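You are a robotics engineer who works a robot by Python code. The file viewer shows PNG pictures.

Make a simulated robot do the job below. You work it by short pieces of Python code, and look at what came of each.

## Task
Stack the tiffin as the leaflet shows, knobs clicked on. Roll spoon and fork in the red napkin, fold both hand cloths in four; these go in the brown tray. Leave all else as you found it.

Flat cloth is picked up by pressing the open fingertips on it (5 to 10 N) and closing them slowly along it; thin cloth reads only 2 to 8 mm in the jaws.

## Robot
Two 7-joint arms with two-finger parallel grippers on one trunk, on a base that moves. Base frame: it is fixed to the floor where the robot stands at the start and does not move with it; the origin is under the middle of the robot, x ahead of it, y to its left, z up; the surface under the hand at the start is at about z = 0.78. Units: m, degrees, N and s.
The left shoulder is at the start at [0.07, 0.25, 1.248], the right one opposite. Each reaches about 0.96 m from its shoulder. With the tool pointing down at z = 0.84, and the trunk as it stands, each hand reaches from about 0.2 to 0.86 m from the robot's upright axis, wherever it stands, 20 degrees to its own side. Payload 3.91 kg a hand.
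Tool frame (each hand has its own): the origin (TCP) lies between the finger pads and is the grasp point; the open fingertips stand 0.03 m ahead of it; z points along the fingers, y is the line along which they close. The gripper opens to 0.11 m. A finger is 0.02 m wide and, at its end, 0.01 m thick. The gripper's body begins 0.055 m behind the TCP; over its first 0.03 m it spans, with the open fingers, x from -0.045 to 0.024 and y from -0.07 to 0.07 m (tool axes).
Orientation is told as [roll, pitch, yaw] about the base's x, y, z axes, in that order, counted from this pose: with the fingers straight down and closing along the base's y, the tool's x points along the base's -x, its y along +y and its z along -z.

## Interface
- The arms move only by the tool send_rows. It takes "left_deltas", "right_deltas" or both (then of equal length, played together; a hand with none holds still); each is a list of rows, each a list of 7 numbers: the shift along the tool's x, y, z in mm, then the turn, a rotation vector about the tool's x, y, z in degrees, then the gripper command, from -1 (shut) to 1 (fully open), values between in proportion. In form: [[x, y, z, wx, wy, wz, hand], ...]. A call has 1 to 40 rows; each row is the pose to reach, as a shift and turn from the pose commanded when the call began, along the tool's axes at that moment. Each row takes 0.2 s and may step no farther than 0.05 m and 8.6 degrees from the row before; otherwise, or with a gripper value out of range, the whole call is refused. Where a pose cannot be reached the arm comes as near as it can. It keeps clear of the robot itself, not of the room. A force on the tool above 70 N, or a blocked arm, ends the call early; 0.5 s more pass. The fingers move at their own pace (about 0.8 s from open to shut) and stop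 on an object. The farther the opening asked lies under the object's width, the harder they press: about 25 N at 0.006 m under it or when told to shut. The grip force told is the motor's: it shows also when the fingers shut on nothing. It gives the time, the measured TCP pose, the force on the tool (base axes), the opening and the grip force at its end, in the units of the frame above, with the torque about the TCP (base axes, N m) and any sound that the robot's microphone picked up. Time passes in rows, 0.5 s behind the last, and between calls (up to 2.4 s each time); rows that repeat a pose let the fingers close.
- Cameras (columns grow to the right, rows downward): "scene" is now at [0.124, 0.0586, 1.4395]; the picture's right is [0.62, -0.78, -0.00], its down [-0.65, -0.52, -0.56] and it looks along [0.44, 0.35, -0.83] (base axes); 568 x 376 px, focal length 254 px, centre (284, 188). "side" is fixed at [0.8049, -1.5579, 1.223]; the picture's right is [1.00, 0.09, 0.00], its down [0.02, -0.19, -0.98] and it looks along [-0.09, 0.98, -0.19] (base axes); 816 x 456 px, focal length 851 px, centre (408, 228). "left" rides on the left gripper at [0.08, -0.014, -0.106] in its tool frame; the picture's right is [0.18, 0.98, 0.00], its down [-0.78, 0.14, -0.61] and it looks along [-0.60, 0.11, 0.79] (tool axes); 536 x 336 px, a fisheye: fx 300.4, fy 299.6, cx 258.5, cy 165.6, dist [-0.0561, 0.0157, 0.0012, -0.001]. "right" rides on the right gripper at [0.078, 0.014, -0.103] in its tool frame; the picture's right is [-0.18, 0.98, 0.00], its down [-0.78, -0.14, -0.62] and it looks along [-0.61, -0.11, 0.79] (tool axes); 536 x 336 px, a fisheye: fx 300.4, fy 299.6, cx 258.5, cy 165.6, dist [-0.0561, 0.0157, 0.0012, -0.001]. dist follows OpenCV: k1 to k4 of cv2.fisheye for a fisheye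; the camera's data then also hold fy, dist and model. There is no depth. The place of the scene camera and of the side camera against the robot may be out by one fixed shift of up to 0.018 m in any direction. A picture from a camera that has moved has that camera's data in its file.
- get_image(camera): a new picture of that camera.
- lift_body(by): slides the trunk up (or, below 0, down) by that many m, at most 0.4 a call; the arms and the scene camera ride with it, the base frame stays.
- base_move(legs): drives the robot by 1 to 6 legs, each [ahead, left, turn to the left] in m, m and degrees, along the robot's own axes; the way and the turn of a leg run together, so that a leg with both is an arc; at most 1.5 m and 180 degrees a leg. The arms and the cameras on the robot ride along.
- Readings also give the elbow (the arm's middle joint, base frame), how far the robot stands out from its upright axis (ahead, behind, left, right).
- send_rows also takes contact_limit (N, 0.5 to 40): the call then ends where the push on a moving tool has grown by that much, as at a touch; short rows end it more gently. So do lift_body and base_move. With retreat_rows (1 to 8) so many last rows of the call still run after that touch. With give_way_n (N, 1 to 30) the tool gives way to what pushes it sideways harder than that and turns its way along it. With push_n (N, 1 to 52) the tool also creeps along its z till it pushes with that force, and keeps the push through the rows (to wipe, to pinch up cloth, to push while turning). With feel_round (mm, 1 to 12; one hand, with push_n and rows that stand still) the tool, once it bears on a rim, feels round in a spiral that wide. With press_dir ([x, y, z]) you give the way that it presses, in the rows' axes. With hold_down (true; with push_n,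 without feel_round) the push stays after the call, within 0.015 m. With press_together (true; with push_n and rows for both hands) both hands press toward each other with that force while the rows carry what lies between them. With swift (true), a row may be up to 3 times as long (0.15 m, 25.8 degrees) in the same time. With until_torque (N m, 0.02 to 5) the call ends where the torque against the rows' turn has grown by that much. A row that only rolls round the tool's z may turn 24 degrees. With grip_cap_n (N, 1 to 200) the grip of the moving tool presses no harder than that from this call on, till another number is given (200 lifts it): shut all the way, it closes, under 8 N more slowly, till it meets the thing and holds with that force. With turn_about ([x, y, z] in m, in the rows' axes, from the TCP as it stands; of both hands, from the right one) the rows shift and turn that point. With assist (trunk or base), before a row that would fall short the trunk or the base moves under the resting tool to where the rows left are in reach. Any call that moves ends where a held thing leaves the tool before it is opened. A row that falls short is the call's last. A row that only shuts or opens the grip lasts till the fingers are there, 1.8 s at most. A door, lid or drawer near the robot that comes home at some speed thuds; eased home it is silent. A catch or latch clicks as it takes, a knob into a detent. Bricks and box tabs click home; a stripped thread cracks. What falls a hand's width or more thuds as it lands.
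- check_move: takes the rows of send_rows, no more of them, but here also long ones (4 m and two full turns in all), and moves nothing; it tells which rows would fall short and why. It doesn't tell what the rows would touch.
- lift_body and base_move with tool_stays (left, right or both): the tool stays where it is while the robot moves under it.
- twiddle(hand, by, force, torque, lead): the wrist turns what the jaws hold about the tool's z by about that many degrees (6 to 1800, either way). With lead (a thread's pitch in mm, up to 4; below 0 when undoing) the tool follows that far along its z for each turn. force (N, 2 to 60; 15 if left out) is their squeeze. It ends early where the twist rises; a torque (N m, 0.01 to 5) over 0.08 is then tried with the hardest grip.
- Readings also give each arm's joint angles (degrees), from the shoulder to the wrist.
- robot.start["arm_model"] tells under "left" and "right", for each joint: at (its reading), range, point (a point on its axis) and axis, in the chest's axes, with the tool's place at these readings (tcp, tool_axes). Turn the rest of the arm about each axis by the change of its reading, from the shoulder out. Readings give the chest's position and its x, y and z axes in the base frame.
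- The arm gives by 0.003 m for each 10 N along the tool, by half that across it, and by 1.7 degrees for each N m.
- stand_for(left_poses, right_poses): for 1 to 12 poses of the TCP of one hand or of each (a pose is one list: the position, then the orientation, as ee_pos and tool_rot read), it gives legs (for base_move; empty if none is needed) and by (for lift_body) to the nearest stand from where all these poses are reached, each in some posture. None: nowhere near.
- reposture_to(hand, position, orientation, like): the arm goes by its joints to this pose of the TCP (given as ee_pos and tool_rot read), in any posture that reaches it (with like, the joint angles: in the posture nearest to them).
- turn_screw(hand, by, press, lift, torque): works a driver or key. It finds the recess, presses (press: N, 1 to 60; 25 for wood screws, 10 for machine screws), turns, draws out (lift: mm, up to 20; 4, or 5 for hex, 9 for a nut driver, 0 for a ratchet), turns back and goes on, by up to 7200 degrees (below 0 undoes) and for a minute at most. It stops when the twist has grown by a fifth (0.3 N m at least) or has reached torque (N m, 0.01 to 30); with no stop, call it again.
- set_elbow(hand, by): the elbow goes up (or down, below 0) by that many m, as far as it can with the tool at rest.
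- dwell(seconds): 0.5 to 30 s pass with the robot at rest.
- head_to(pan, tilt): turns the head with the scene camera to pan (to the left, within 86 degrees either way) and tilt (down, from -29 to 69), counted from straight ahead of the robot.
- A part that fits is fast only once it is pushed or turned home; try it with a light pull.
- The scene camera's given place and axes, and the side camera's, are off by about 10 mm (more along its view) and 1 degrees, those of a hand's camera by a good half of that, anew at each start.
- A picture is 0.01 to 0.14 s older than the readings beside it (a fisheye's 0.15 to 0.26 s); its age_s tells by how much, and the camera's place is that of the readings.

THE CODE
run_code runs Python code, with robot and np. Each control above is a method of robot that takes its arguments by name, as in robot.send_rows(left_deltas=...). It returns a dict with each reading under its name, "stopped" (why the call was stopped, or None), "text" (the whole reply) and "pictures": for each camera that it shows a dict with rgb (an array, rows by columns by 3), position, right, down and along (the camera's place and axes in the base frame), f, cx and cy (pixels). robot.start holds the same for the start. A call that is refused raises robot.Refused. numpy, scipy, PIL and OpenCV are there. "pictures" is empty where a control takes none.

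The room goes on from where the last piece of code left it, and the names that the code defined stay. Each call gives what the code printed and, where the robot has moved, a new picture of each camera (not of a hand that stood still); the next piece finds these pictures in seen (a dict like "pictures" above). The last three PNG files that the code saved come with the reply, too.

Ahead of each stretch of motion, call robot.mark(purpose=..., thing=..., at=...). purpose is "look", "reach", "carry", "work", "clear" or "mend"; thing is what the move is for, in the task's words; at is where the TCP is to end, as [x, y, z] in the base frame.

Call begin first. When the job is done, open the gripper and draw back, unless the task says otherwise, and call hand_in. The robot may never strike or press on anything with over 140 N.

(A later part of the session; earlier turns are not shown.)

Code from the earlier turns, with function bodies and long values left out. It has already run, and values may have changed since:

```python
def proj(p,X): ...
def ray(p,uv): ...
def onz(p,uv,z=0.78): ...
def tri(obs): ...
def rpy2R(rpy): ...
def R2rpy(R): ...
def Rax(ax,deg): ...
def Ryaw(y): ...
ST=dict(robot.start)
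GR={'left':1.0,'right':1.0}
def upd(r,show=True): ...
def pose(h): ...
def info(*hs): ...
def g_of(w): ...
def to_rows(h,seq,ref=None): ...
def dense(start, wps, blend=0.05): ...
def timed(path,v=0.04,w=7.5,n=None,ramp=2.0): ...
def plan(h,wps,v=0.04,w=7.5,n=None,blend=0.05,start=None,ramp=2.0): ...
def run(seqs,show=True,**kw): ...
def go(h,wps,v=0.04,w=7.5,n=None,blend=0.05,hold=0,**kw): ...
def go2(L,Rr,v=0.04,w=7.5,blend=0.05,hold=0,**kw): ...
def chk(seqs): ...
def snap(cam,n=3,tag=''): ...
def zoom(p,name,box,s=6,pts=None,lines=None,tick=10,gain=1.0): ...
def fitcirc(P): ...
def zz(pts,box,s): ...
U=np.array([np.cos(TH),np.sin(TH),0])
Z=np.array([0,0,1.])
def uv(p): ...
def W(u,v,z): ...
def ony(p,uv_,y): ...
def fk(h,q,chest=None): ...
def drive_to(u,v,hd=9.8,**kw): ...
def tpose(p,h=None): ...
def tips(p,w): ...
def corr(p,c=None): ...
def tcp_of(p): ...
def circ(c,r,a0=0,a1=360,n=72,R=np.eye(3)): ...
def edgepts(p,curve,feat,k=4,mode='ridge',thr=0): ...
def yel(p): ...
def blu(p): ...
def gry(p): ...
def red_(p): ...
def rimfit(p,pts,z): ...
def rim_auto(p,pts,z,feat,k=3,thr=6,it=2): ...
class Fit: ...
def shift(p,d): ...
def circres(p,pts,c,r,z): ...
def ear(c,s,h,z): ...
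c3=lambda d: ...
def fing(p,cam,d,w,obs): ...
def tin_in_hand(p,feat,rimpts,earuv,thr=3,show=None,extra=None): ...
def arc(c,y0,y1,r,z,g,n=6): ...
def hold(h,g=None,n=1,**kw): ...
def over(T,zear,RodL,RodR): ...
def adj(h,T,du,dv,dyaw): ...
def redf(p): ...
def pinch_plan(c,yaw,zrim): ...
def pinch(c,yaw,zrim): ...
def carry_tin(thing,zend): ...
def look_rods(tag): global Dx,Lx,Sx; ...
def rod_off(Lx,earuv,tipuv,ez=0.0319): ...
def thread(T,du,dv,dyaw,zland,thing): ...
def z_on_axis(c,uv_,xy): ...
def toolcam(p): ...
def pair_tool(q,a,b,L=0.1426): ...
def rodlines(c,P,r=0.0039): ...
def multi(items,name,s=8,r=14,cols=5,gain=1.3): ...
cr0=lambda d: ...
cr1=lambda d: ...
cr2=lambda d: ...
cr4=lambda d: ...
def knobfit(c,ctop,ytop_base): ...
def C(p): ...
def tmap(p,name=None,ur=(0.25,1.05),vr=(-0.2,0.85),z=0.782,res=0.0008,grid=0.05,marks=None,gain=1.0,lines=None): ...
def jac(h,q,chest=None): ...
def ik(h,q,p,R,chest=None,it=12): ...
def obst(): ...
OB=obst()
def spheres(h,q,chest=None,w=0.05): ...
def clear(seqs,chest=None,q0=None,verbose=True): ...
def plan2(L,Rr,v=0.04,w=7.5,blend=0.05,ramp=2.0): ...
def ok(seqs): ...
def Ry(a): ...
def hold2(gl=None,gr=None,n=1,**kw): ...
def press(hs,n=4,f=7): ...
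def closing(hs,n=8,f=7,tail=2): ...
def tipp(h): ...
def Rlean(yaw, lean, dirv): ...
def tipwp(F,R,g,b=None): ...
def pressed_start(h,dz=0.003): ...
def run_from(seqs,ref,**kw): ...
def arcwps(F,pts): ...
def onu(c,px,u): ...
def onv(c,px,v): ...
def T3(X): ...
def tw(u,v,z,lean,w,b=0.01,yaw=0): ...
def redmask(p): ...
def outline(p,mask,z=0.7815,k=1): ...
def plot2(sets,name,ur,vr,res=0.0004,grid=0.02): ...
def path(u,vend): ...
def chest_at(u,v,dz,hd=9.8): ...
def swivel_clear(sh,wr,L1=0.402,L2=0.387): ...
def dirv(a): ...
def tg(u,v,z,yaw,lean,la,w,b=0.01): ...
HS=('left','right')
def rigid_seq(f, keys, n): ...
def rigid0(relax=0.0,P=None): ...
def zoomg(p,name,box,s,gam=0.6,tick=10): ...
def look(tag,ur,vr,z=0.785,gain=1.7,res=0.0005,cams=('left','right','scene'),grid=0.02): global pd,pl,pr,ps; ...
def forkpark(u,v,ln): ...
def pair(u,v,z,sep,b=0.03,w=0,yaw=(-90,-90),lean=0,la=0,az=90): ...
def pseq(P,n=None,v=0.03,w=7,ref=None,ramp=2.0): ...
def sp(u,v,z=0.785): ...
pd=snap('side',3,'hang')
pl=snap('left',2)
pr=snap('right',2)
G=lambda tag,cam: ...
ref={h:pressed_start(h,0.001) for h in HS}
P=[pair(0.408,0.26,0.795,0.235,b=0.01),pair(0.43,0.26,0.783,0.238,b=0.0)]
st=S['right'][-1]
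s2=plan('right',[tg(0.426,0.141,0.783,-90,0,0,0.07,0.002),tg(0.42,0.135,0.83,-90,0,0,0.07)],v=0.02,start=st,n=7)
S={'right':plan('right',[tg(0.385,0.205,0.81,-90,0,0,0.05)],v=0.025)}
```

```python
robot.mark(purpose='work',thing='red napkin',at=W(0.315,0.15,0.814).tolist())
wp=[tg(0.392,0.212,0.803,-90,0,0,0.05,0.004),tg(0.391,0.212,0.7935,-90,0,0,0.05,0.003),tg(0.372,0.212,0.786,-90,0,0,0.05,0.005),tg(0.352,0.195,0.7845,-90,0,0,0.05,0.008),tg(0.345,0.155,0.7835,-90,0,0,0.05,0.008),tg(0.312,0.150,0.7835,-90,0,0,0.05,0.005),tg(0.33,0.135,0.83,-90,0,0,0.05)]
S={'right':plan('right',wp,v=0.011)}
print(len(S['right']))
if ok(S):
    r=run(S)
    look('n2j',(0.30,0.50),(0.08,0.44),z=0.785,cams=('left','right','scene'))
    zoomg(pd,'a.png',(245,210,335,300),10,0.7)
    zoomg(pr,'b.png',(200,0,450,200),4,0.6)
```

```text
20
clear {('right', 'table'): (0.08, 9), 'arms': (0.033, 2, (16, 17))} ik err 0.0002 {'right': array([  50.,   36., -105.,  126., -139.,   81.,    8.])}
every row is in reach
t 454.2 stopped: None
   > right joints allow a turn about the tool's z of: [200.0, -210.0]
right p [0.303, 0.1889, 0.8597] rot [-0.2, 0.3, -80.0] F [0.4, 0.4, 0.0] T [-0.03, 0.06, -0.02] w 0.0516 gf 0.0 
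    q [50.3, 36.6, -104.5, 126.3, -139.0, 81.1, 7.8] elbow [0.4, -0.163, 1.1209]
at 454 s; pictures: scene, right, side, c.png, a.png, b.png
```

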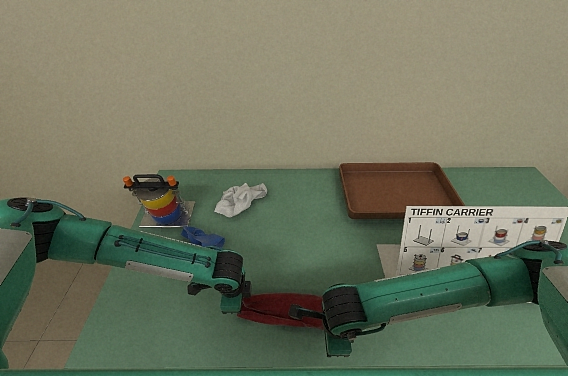

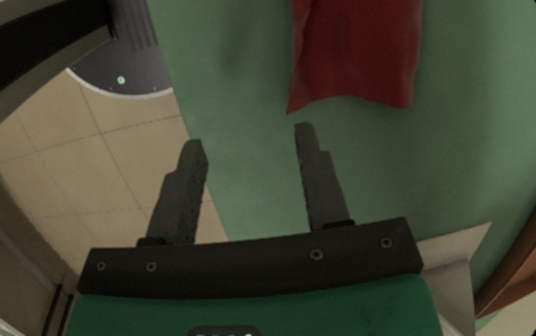

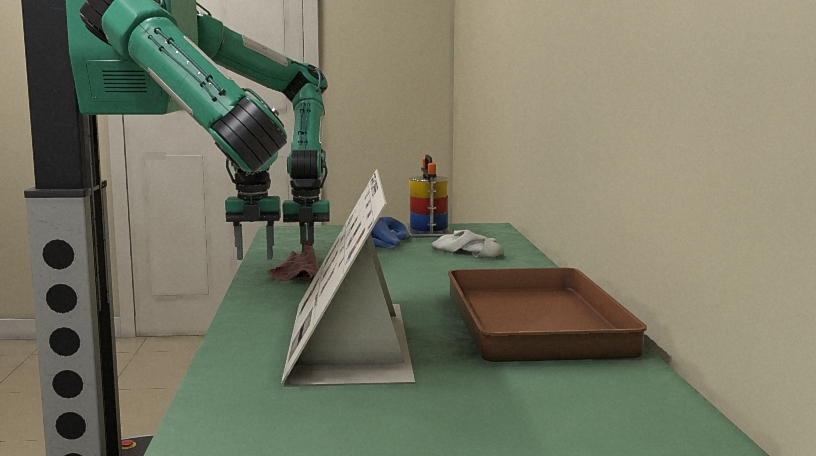

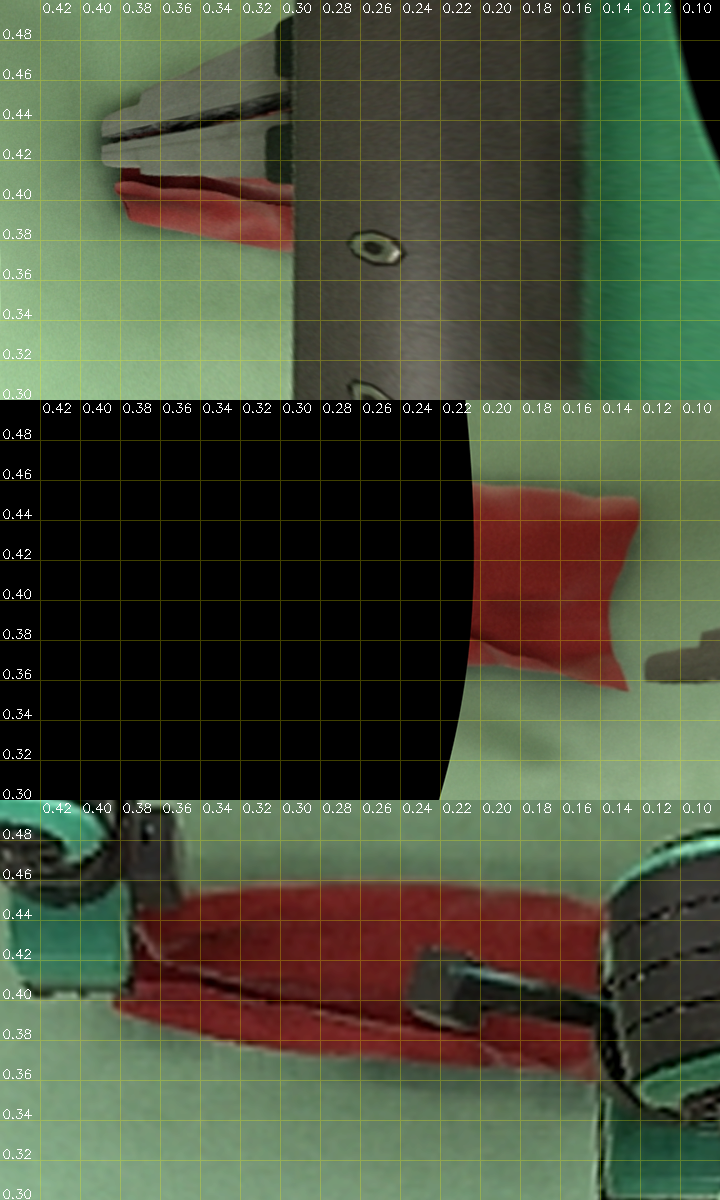

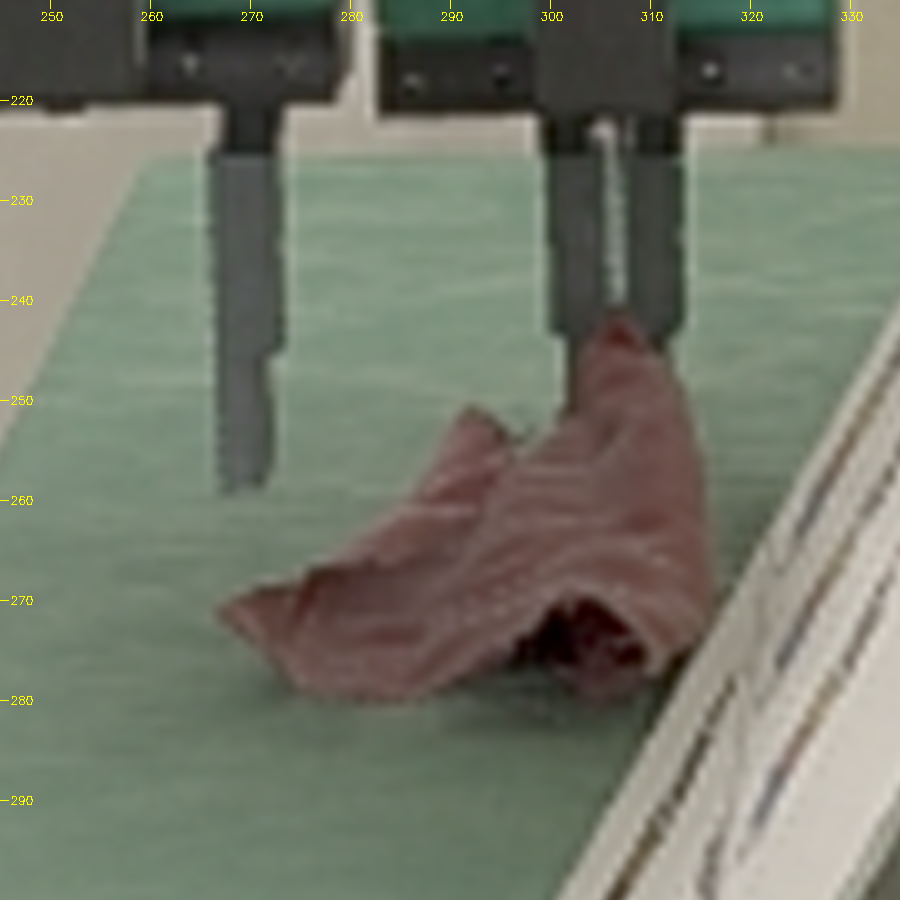

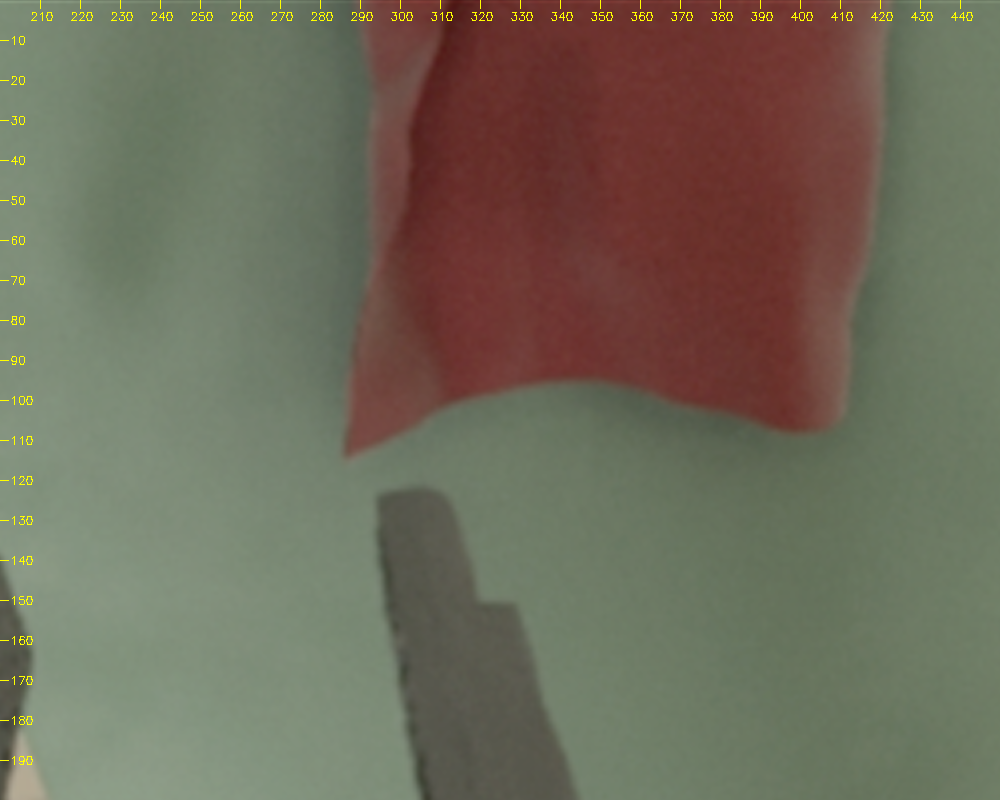

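```python
robot.mark(purpose='reach',thing='napkin roll',at=W(0.429,0.139,0.812).tolist())
wp=[tg(0.429,0.139,0.825,-90,0,0,0.058,0.02),tg(0.429,0.139,0.783,-90,0,0,0.058)]
S={'right':plan('right',wp,v=0.025)}
if ok(S):
    r=run(S)
    pr=snap('right',2,'n2k'); zoomg(pr,'a.png',(130,0,380,220),4,0.6)
    n=9
    a={'right_deltas':[[0,0,0,0,0,0,float(x)] for x in [GR['right']]*2+list(np.linspace(GR['right'],-1,n+1)[1:])+[-1]*2]}
    r=upd(robot.send_rows(**a,push_n=4,grip_cap_n=15)); GR['right']=-1; info()
    look('n2l',(0.30,0.50),(0.08,0.44),z=0.785,cams=('left','right','scene'))
    zoomg(pr,'b.png',(130,0,380,220),4,0.6)
```

```text
clear {('right', 'table'): (0.08, 7), 'arms': (0.088, 7, (19, 17))} ik err 0.0001 {'right': array([  53.,   33., -102.,  109., -132.,   73.,   -4.])}
every row is in reach
t 456.2 stopped: None
   > right joints allow a turn about the tool's z of: [220.0, -190.0]
right p [0.3985, 0.2097, 0.8126] rot [-0.1, 0.2, -79.9] F [0.4, 0.5, -0.1] T [-0.04, 0.06, 0.0] w 0.0588 gf 0.0 
    q [53.1, 33.5, -102.1, 109.5, -131.9, 72.6, -4.1] elbow [0.417, -0.141, 1.1269]
t 459.9 stopped: None
   > right joints allow a turn about the tool's z of: [220.0, -190.0]
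left p [0.3592, 0.4474, 0.813] rot [0.0, 0.1, -80.5] F [0.4, -0.3, 0.5] T [-0.03, 0.03, 0.0] w 0.0032 gf 24.8 
    q [65.3, 33.8, -117.1, 110.6, 52.1, -62.8, 1.1] elbow [0.2931, 0.764, 1.185]
right p [0.3988, 0.21, 0.8092] rot [-0.2, -0.2, -80.2] F [0.6, 0.0, 5.0] T [-0.04, 0.07, 0.0] w 0.0024 gf 15.1 
    q [52.9, 33.2, -102.1, 108.8, -131.9, 72.7, -4.0] elbow [0.4159, -0.139, 1.1249]
at 460 s; pictures: scene, right, side, a.png, c.png, b.png
```

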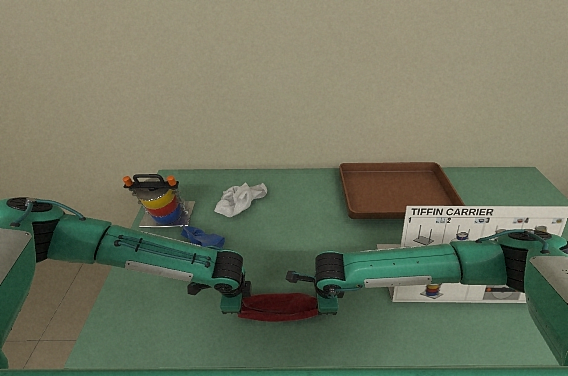

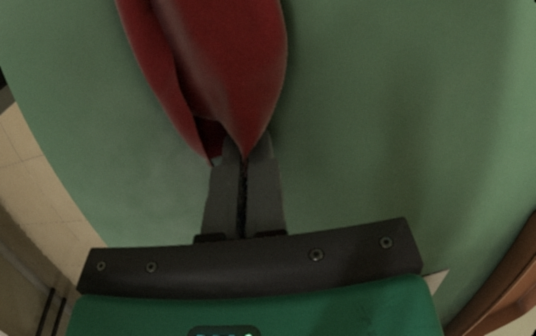

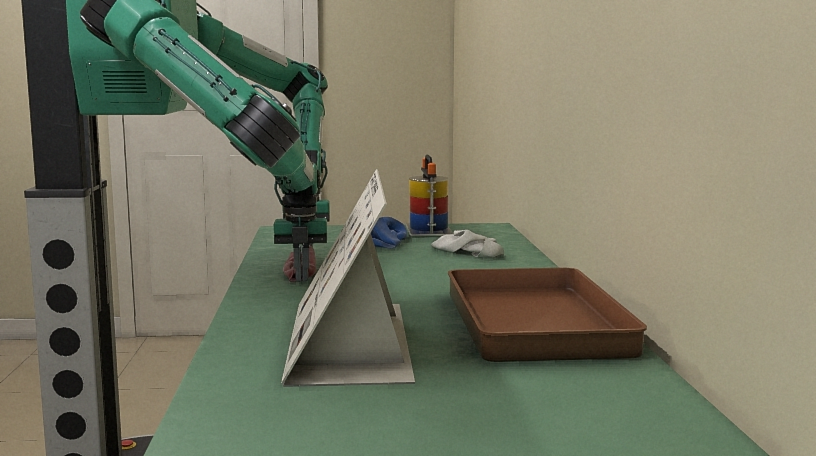

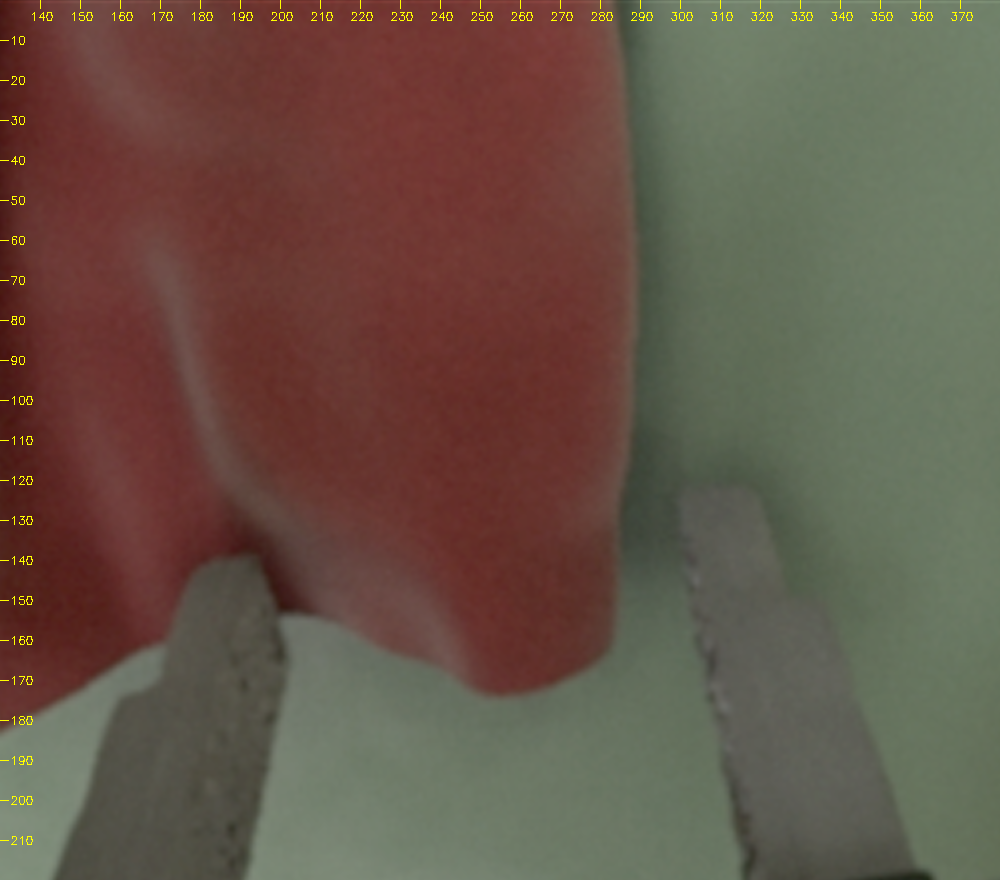

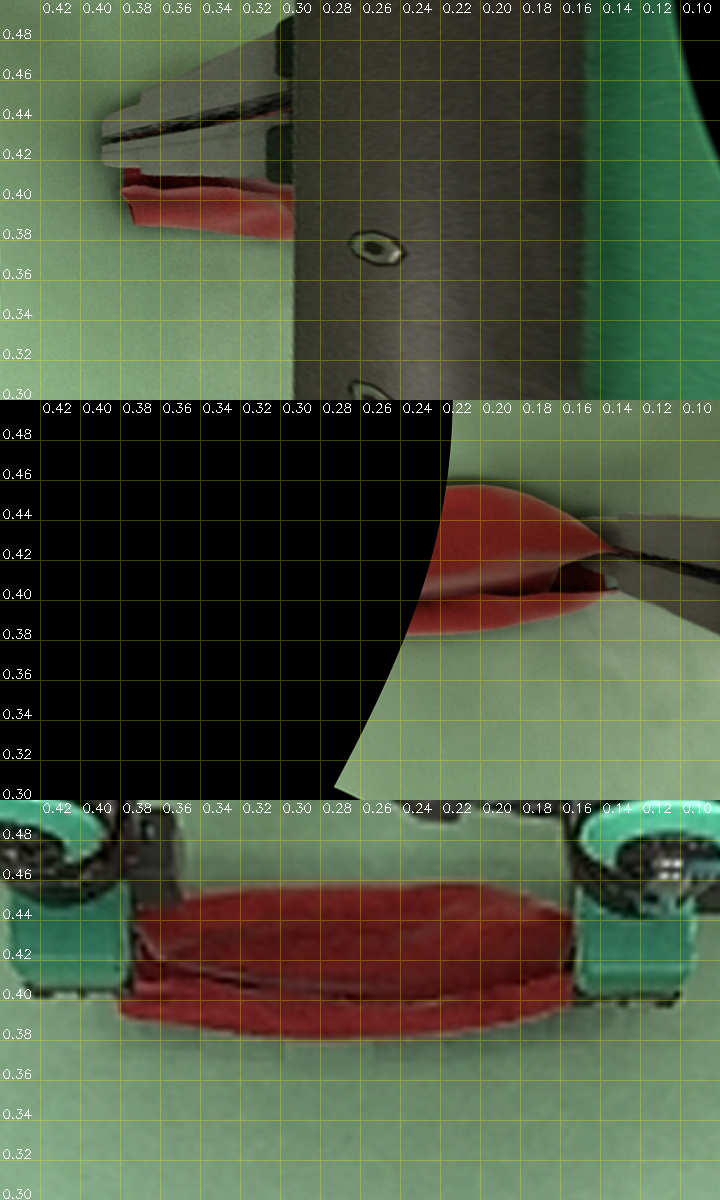

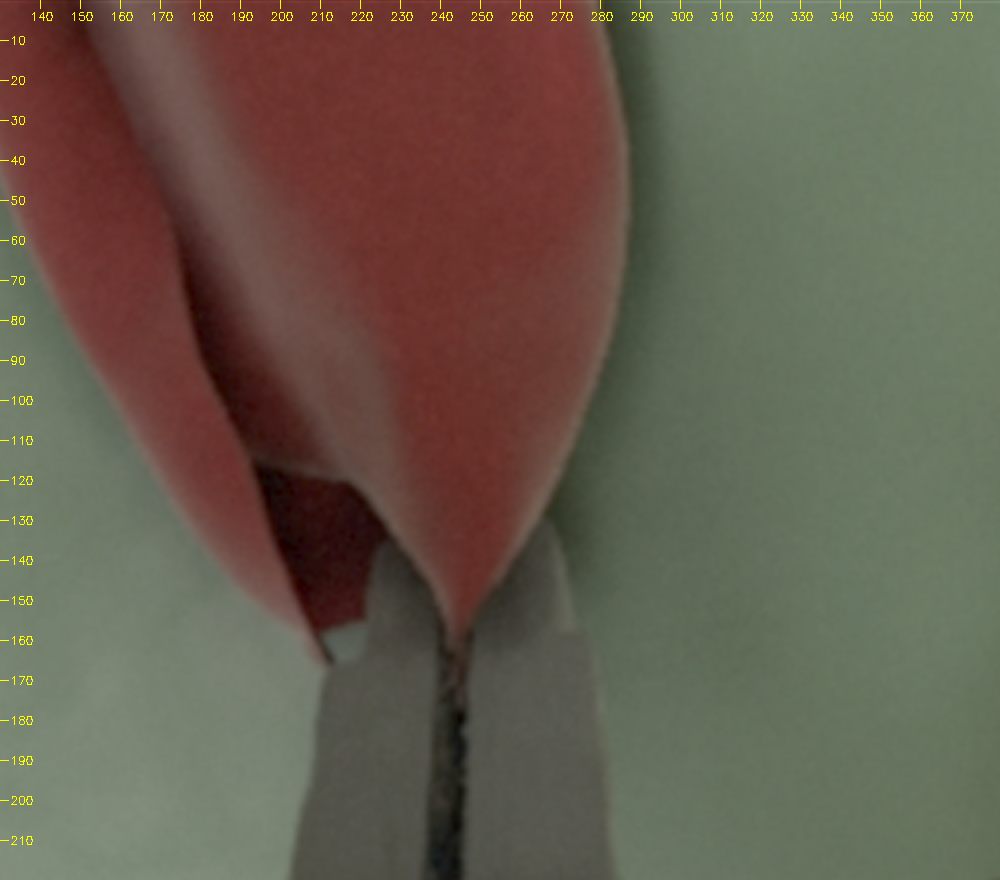

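```python
robot.mark(purpose='carry',thing='napkin roll',at=W(0.43,0.26,0.88).tolist())
ref={'left':(*pose('left'),-1),'right':pressed_start('right',0.001)}
P=[pair(0.43,0.26,0.80,0.237,b=0.01),pair(0.43,0.26,0.85,0.235,b=0.0)]
S=pseq(P,v=0.016,ref=ref)
r=run_from(S,ref,grip_cap_n=22)
look('n2m',(0.32,0.50),(0.08,0.44),z=0.845,cams=('left','right','scene'))
zoomg(pd,'a.png',(265,195,345,295),10,0.7)
zoomg(pr,'b.png',(130,0,380,220),4,0.6)
```

```text
t 461.7 stopped: None
   > left joints allow a turn about the tool's z of: [190.0, -250.0]
   > right joints allow a turn about the tool's z of: [220.0, -190.0]
left p [0.359, 0.4442, 0.88] rot [-0.1, 0.1, -80.0] F [0.5, 0.1, -0.1] T [-0.02, 0.05, -0.01] w 0.0032 gf 25.0 
    q [70.9, 36.0, -114.8, 118.6, 56.8, -68.1, 2.8] elbow [0.2969, 0.777, 1.2211]
right p [0.3994, 0.2128, 0.8798] rot [0.3, 0.3, -80.2] F [0.4, 0.3, -0.9] T [0.0, 0.05, -0.01] w 0.0024 gf 25.3 
    q [57.3, 35.3, -99.0, 117.3, -127.6, 78.8, -1.9] elbow [0.4282, -0.1491, 1.1529]
at 463 s; pictures: scene, right, left, side, c.png, a.png, b.png
```

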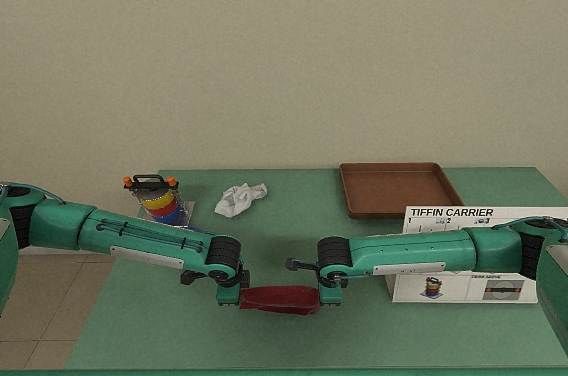

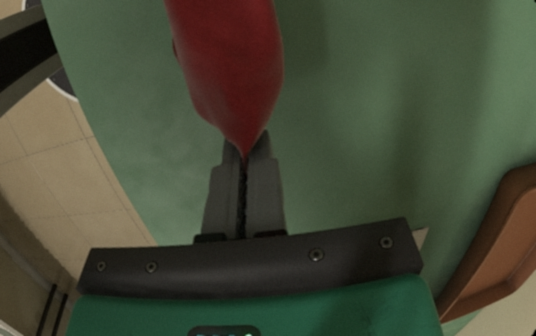

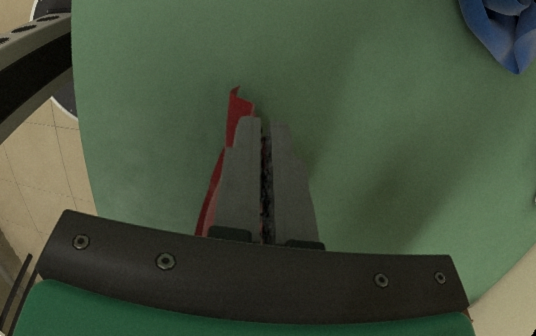

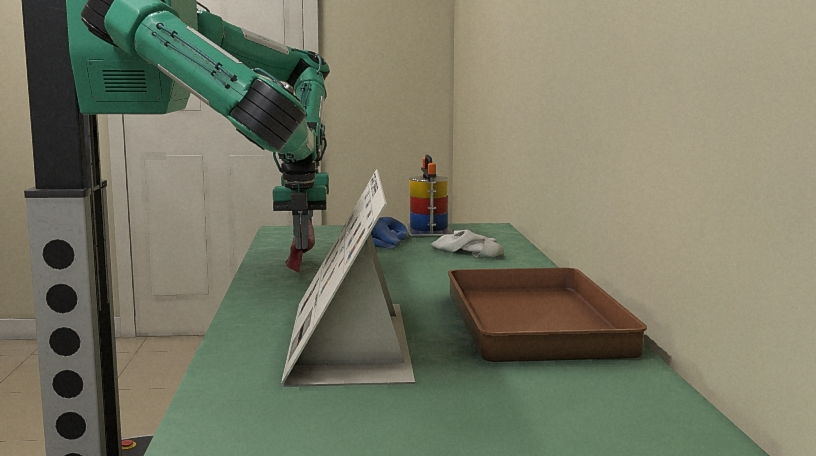

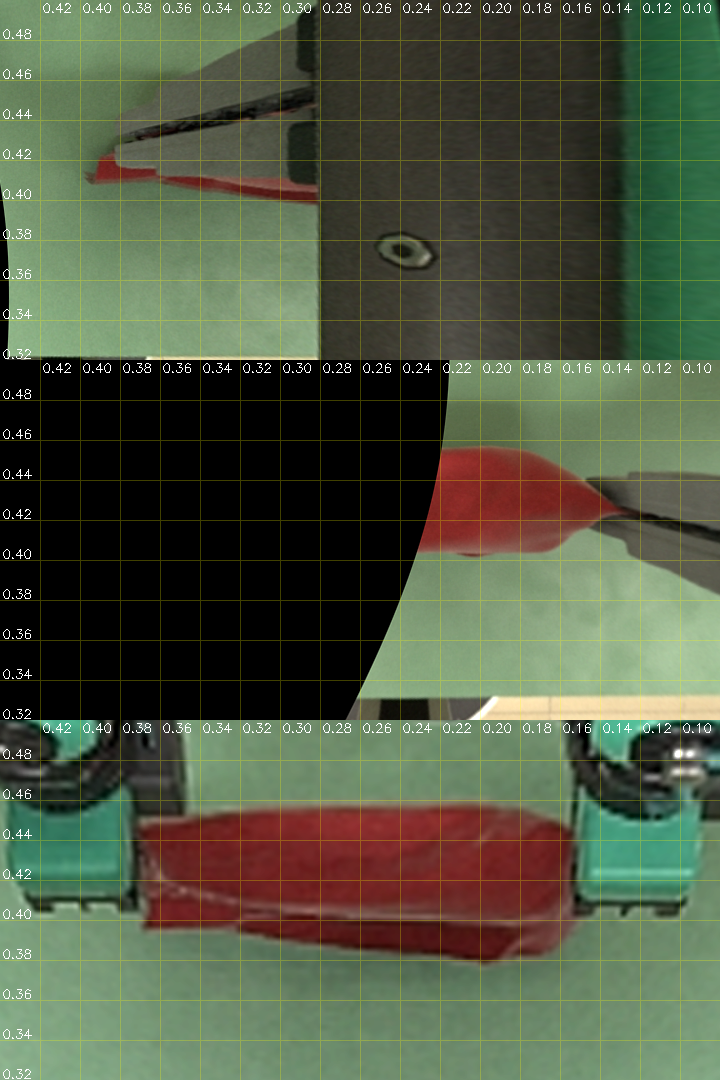

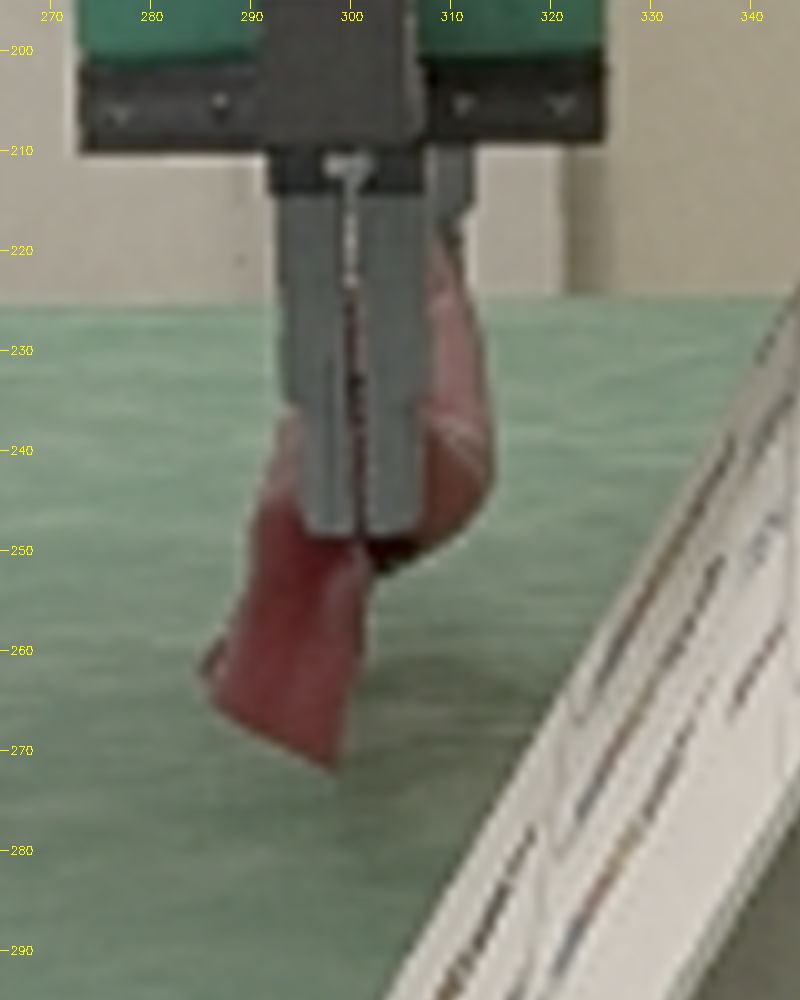

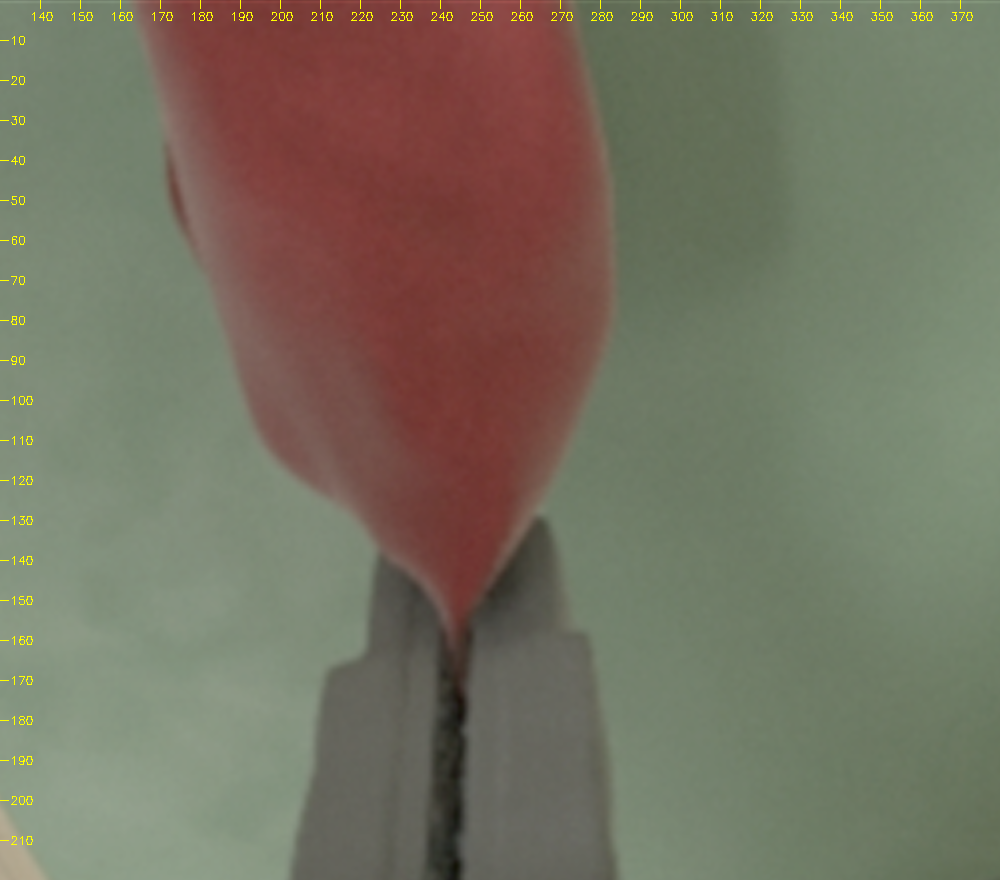

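```python
print(OB.keys()); print({k:ST[k] for k in ST if 'chest' in k or 'robot' in k})
def pair_c(u,v,z,lean=0,b=0.02,sep=0.235): return pair(u,v,z,sep,b=b,lean=lean,la=180)
# stage 1 after trunk +0.13
ch1=chest_at(0.043,0.244,0.22,10.1)
ref={h:(pose(h)[0]+0.13*Z,pose(h)[1],-1) for h in HS}
S1=pseq([pair_c(0.50,0.26,1.07,b=0.05),pair_c(0.583,0.25,1.11)],v=0.035,ref=ref)
o,Q=clear(S1,ch1)
ch2=chest_at(0.25,-0.18,0.22)
sh=W(0.25,-0.18,0)-W(0.043,0.244,0)
ref2={h:(S1[h][-1][0]+sh,S1[h][-1][1],-1) for h in HS}
for lean in (0,10,20):
    S2=pseq([pair_c(0.93,-0.18,1.0,lean,0.06),pair_c(0.972,-0.18,0.88,lean,0.02),pair_c(0.972,-0.18,0.838,lean,0.005),pair_c(0.95,-0.18,0.825,lean,0.01),pair_c(0.925,-0.18,0.79,lean)],v=0.035,ref=ref2)
    o,Q2=clear(S2,ch2,Q)
    print(lean,'max u of hand',max((spheres(h,ik(h,Q2[h],*pair_c(0.972,-0.18,0.85,lean)[h][:2],ch2)[0],ch2,0.003)@np.r_[U,1]).max() for h in HS))
```

```text
dict_keys(['leaflet', 'tiffin', 'tray'])
{'robot x, y, heading': [0.0009, 0.2475, 10.1], 'chest position': [0.0051, 0.2489, 1.3378], 'chest axes': [[0.985, 0.1724, -0.0036], [-0.1724, 0.985, 0.0], [0.0035, 0.0006, 1.0]]}
clear {'arms': (0.085, 7, (19, 17))} ik err 0.0001 {'left': array([  85.,   33., -105.,  103.,   82.,  -74.,  -19.]), 'right': array([  72.,   33.,  -88.,  103., -106.,   86.,  -19.])}
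clear {('left', 'tray'): (0.029, 10, 30), ('left', 'table'): (0.087, 13), ('right', 'tray'): (0.03, 10, 30), ('right', 'table'): (0.087, 13), 'arms': (0.085, 9, (19, 17))} ik err 0.0153 {'left': array([  53.,   -7., -100.,    6.,   91.,  -53.,  -74.]), 'right': array([  53.,   -7.,  -87.,    6., -103.,   54.,  -74.])}
0 max u of hand 1.0339567062947288
clear {('left', 'tray'): (0.019, 10, 30), ('left', 'table'): (0.078, 13), ('right', 'tray'): (0.02, 10, 30), ('right', 'table'): (0.078, 13), 'arms': (0.085, 13, (19, 17))} ik err 0.0002 {'left': array([  56.,    6., -107.,   36.,   76.,  -43.,  -47.]), 'right': array([  52.,    7.,  -93.,   36., -117.,   48.,  -49.])}
10 max u of hand 1.0211549489593466
clear {('left', 'tray'): (0.021, 10, 30), ('left', 'table'): (0.067, 13), ('right', 'tray'): (0.021, 10, 30), ('right', 'table'): (0.067, 13), 'arms': (0.085, 13, (19, 17))} ik err 0.0001 {'left': array([  57.,   10., -112.,   47.,   57.,  -37.,  -26.]), 'right': array([  51.,   12.,  -96.,   46., -133.,   42.,  -32.])}
20 max u of hand 1.001575296735585
at 463 s; pictures: none, as the robot has not moved
```

```python
robot.mark(purpose='carry',thing='napkin roll',at=W(0.79,-0.18,1.14).tolist())
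upd(robot.lift_body(by=0.13)); info()
S1=pseq([pair_c(0.50,0.26,1.07,b=0.05),pair_c(0.583,0.25,1.11)],v=0.03)
if ok(S1):
    r=run(S1)
    if not r['stopped'] and min(ST['left_grip_width'],ST['right_grip_width'])>0.0015:
        r=drive_to(0.25,-0.18); info()
        print(T3(tipp('left')),T3(tipp('right')))
        look('n2n',(0.68,1.04),(-0.44,0.04),z=0.785,res=0.0006,cams=('scene',))
        zoomg(pd,'a.png',(400,60,680,380),3,0.8)
```

```text
t 465.2 stopped: None
left p [0.3596, 0.4446, 1.0087] rot [-0.1, 0.1, -80.0] F [0.6, 0.3, 0.1] T [-0.05, 0.05, -0.01] w 0.0032 gf 25.3 
    q [70.9, 36.0, -115.0, 118.5, 56.7, -67.8, 2.8] elbow [0.297, 0.7771, 1.3509]
right p [0.3999, 0.2132, 1.0086] rot [0.2, 0.3, -80.2] F [0.2, 0.2, -0.6] T [0.01, 0.04, 0.0] w 0.0024 gf 25.5 
    q [57.6, 35.2, -99.4, 117.2, -127.6, 78.5, -1.7] elbow [0.4291, -0.1481, 1.2839]
clear {'arms': (0.085, 8, (19, 17))} ik err 0.0001 {'left': array([  85.,   34., -105.,  104.,   82.,  -74.,  -18.]), 'right': array([  73.,   33.,  -89.,  104., -106.,   86.,  -19.])}
every row is in reach
t 467.8 stopped: None
   > left joints allow a turn about the tool's z of: [150.0, -190.0]
   > right joints allow a turn about the tool's z of: [200.0, -150.0]
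left p [0.5114, 0.4618, 1.1413] rot [0.2, -0.4, -80.1] F [0.5, 0.3, 0.1] T [-0.06, 0.06, -0.01] w 0.0032 gf 25.1 
    q [85.6, 34.1, -104.8, 105.4, 81.3, -73.9, -17.0] elbow [0.326, 0.7699, 1.4361]
right p [0.5509, 0.2299, 1.1411] rot [0.3, -0.2, -80.2] F [0.3, 0.6, -0.8] T [-0.06, 0.04, -0.01] w 0.0024 gf 24.8 
    q [72.3, 33.8, -88.0, 105.0, -106.8, 86.2, -18.3] elbow [0.4709, -0.133, 1.3641]
t 499.4 stopped: None
robot uv [ 0.2461 -0.1774  0.    ] 9.8 stands out [0.6, 0.29, 0.53, 0.52]
left p [0.7866, 0.0792, 1.141] rot [0.2, -0.4, -80.3] F [0.5, -0.2, -0.2] T [0.01, 0.05, 0.0] w 0.0032 gf 25.0 
    q [85.6, 34.1, -104.8, 105.4, 81.4, -73.9, -17.0] elbow [0.6011, 0.388, 1.436]
right p [0.8252, -0.153, 1.1408] rot [0.3, -0.2, -80.4] F [0.4, 0.3, -0.8] T [0.01, 0.05, 0.0] w 0.0024 gf 24.4 
    q [72.3, 33.8, -88.0, 105.1, -106.8, 86.2, -18.3] elbow [0.7431, -0.5161, 1.3642]
[ 0.7887 -0.0561  1.111 ] [ 0.7873 -0.2913  1.1108]
at 499 s; pictures: scene, right, left, side, c.png, a.png
```

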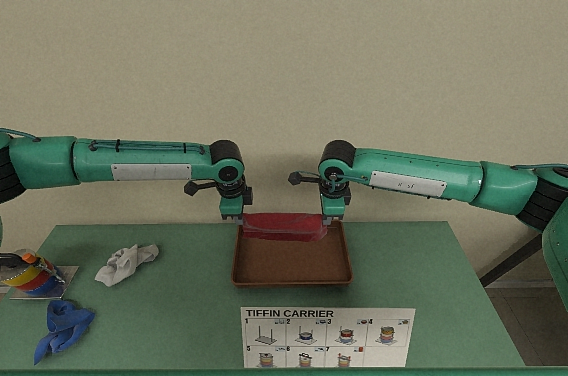

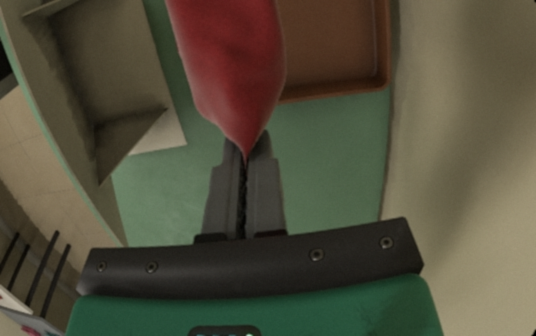

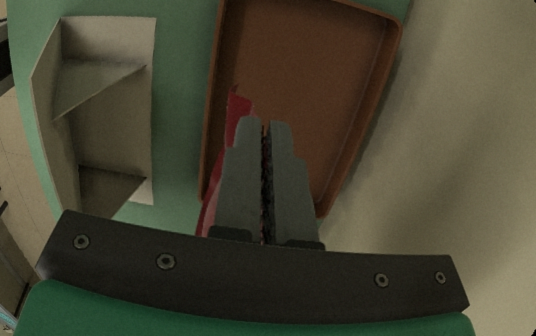

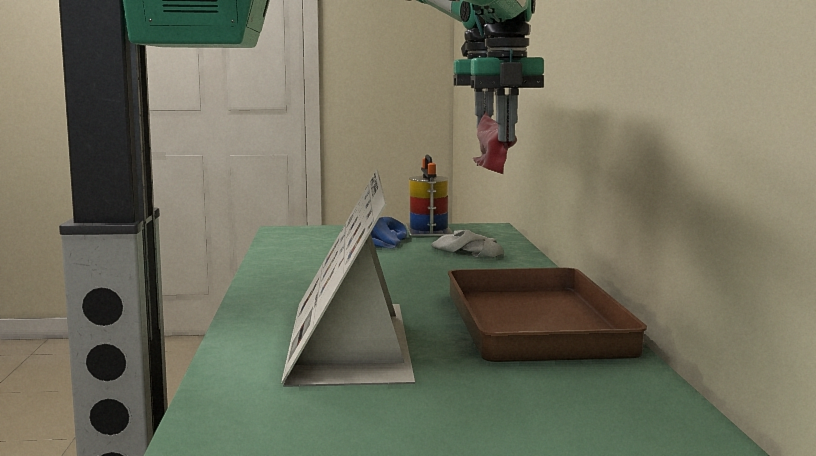

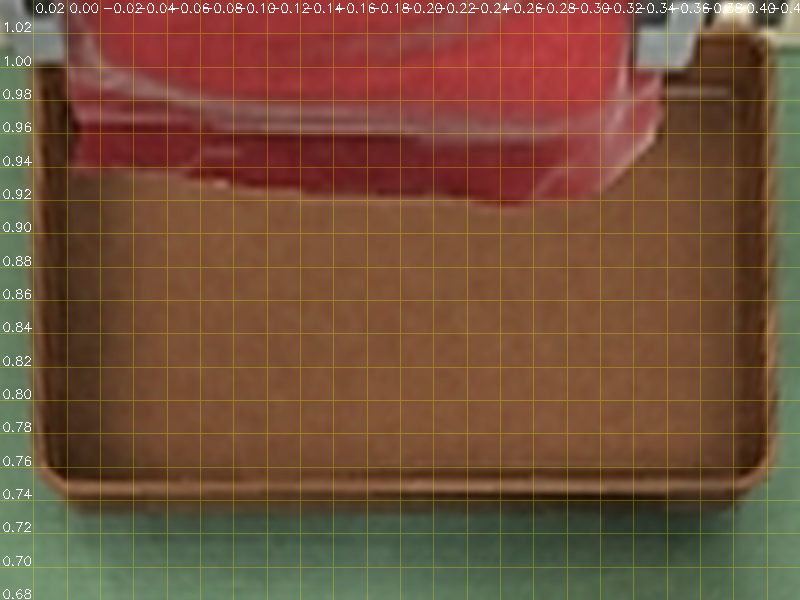

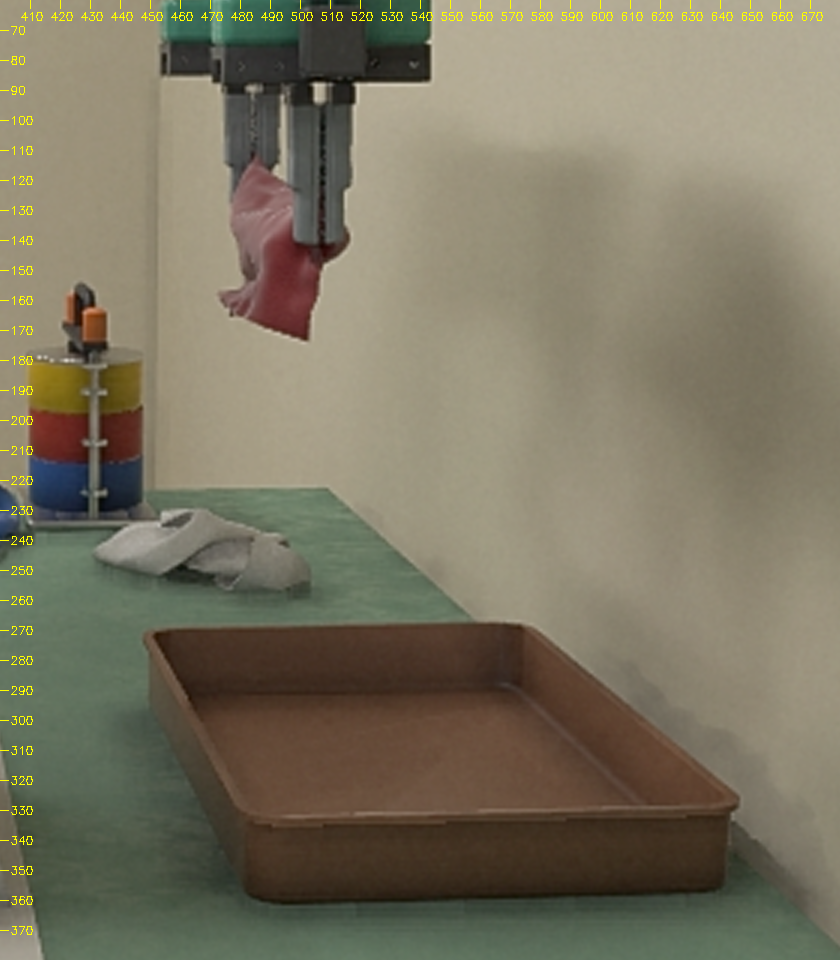

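```python
robot.mark(purpose='carry',thing='napkin roll',at=W(0.965,-0.18,0.875).tolist())
S2=pseq([pair_c(0.93,-0.18,1.0,18,0.06),pair_c(0.975,-0.18,0.90,22,0.03),pair_c(0.977,-0.18,0.848,22,0.0)],v=0.03)
if ok(S2):
    r=run(S2)
    print(T3(tipp('left')),T3(tipp('right')))
    look('n2o',(0.80,1.06),(-0.40,0.04),z=0.79,res=0.0006,cams=('scene','right'))
    zoomg(pd,'a.png',(520,220,680,360),7,0.7)
    zoomg(pl,'b.png',(130,20,420,260),4,0.6)
```

```text
clear {('left', 'tray'): (0.023, 13, 30), ('right', 'tray'): (0.023, 13, 30), 'arms': (0.085, 13, (19, 17))} ik err 0.0002 {'left': array([  62.,   11., -110.,   48.,   60.,  -40.,  -29.]), 'right': array([  56.,   12.,  -94.,   48., -130.,   45.,  -35.])}
every row is in reach
t 503.4 stopped: None
   > left joints allow a turn about the tool's z of: [150.0, -250.0]
   > right joints allow a turn about the tool's z of: [230.0, -150.0]
left p [0.9619, 0.103, 0.8767] rot [21.9, 0.0, -80.1] F [0.6, 0.0, 0.1] T [-0.03, 0.11, -0.01] w 0.0032 gf 25.2 
    q [61.8, 11.7, -108.6, 49.3, 58.2, -40.7, -28.6] elbow [0.631, 0.2449, 1.2749]
right p [1.0016, -0.1283, 0.877] rot [22.1, 0.1, -80.2] F [0.1, 0.3, -0.8] T [0.0, 0.02, -0.02] w 0.0024 gf 24.9 
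    q [55.9, 13.2, -93.9, 49.7, -131.2, 45.6, -34.0] elbow [0.7189, -0.3839, 1.2451]
[ 0.9766 -0.0622  0.8489] [ 0.9764 -0.2969  0.8492]
at 504 s; pictures: scene, right, left, side, c.png, a.png, b.png
```

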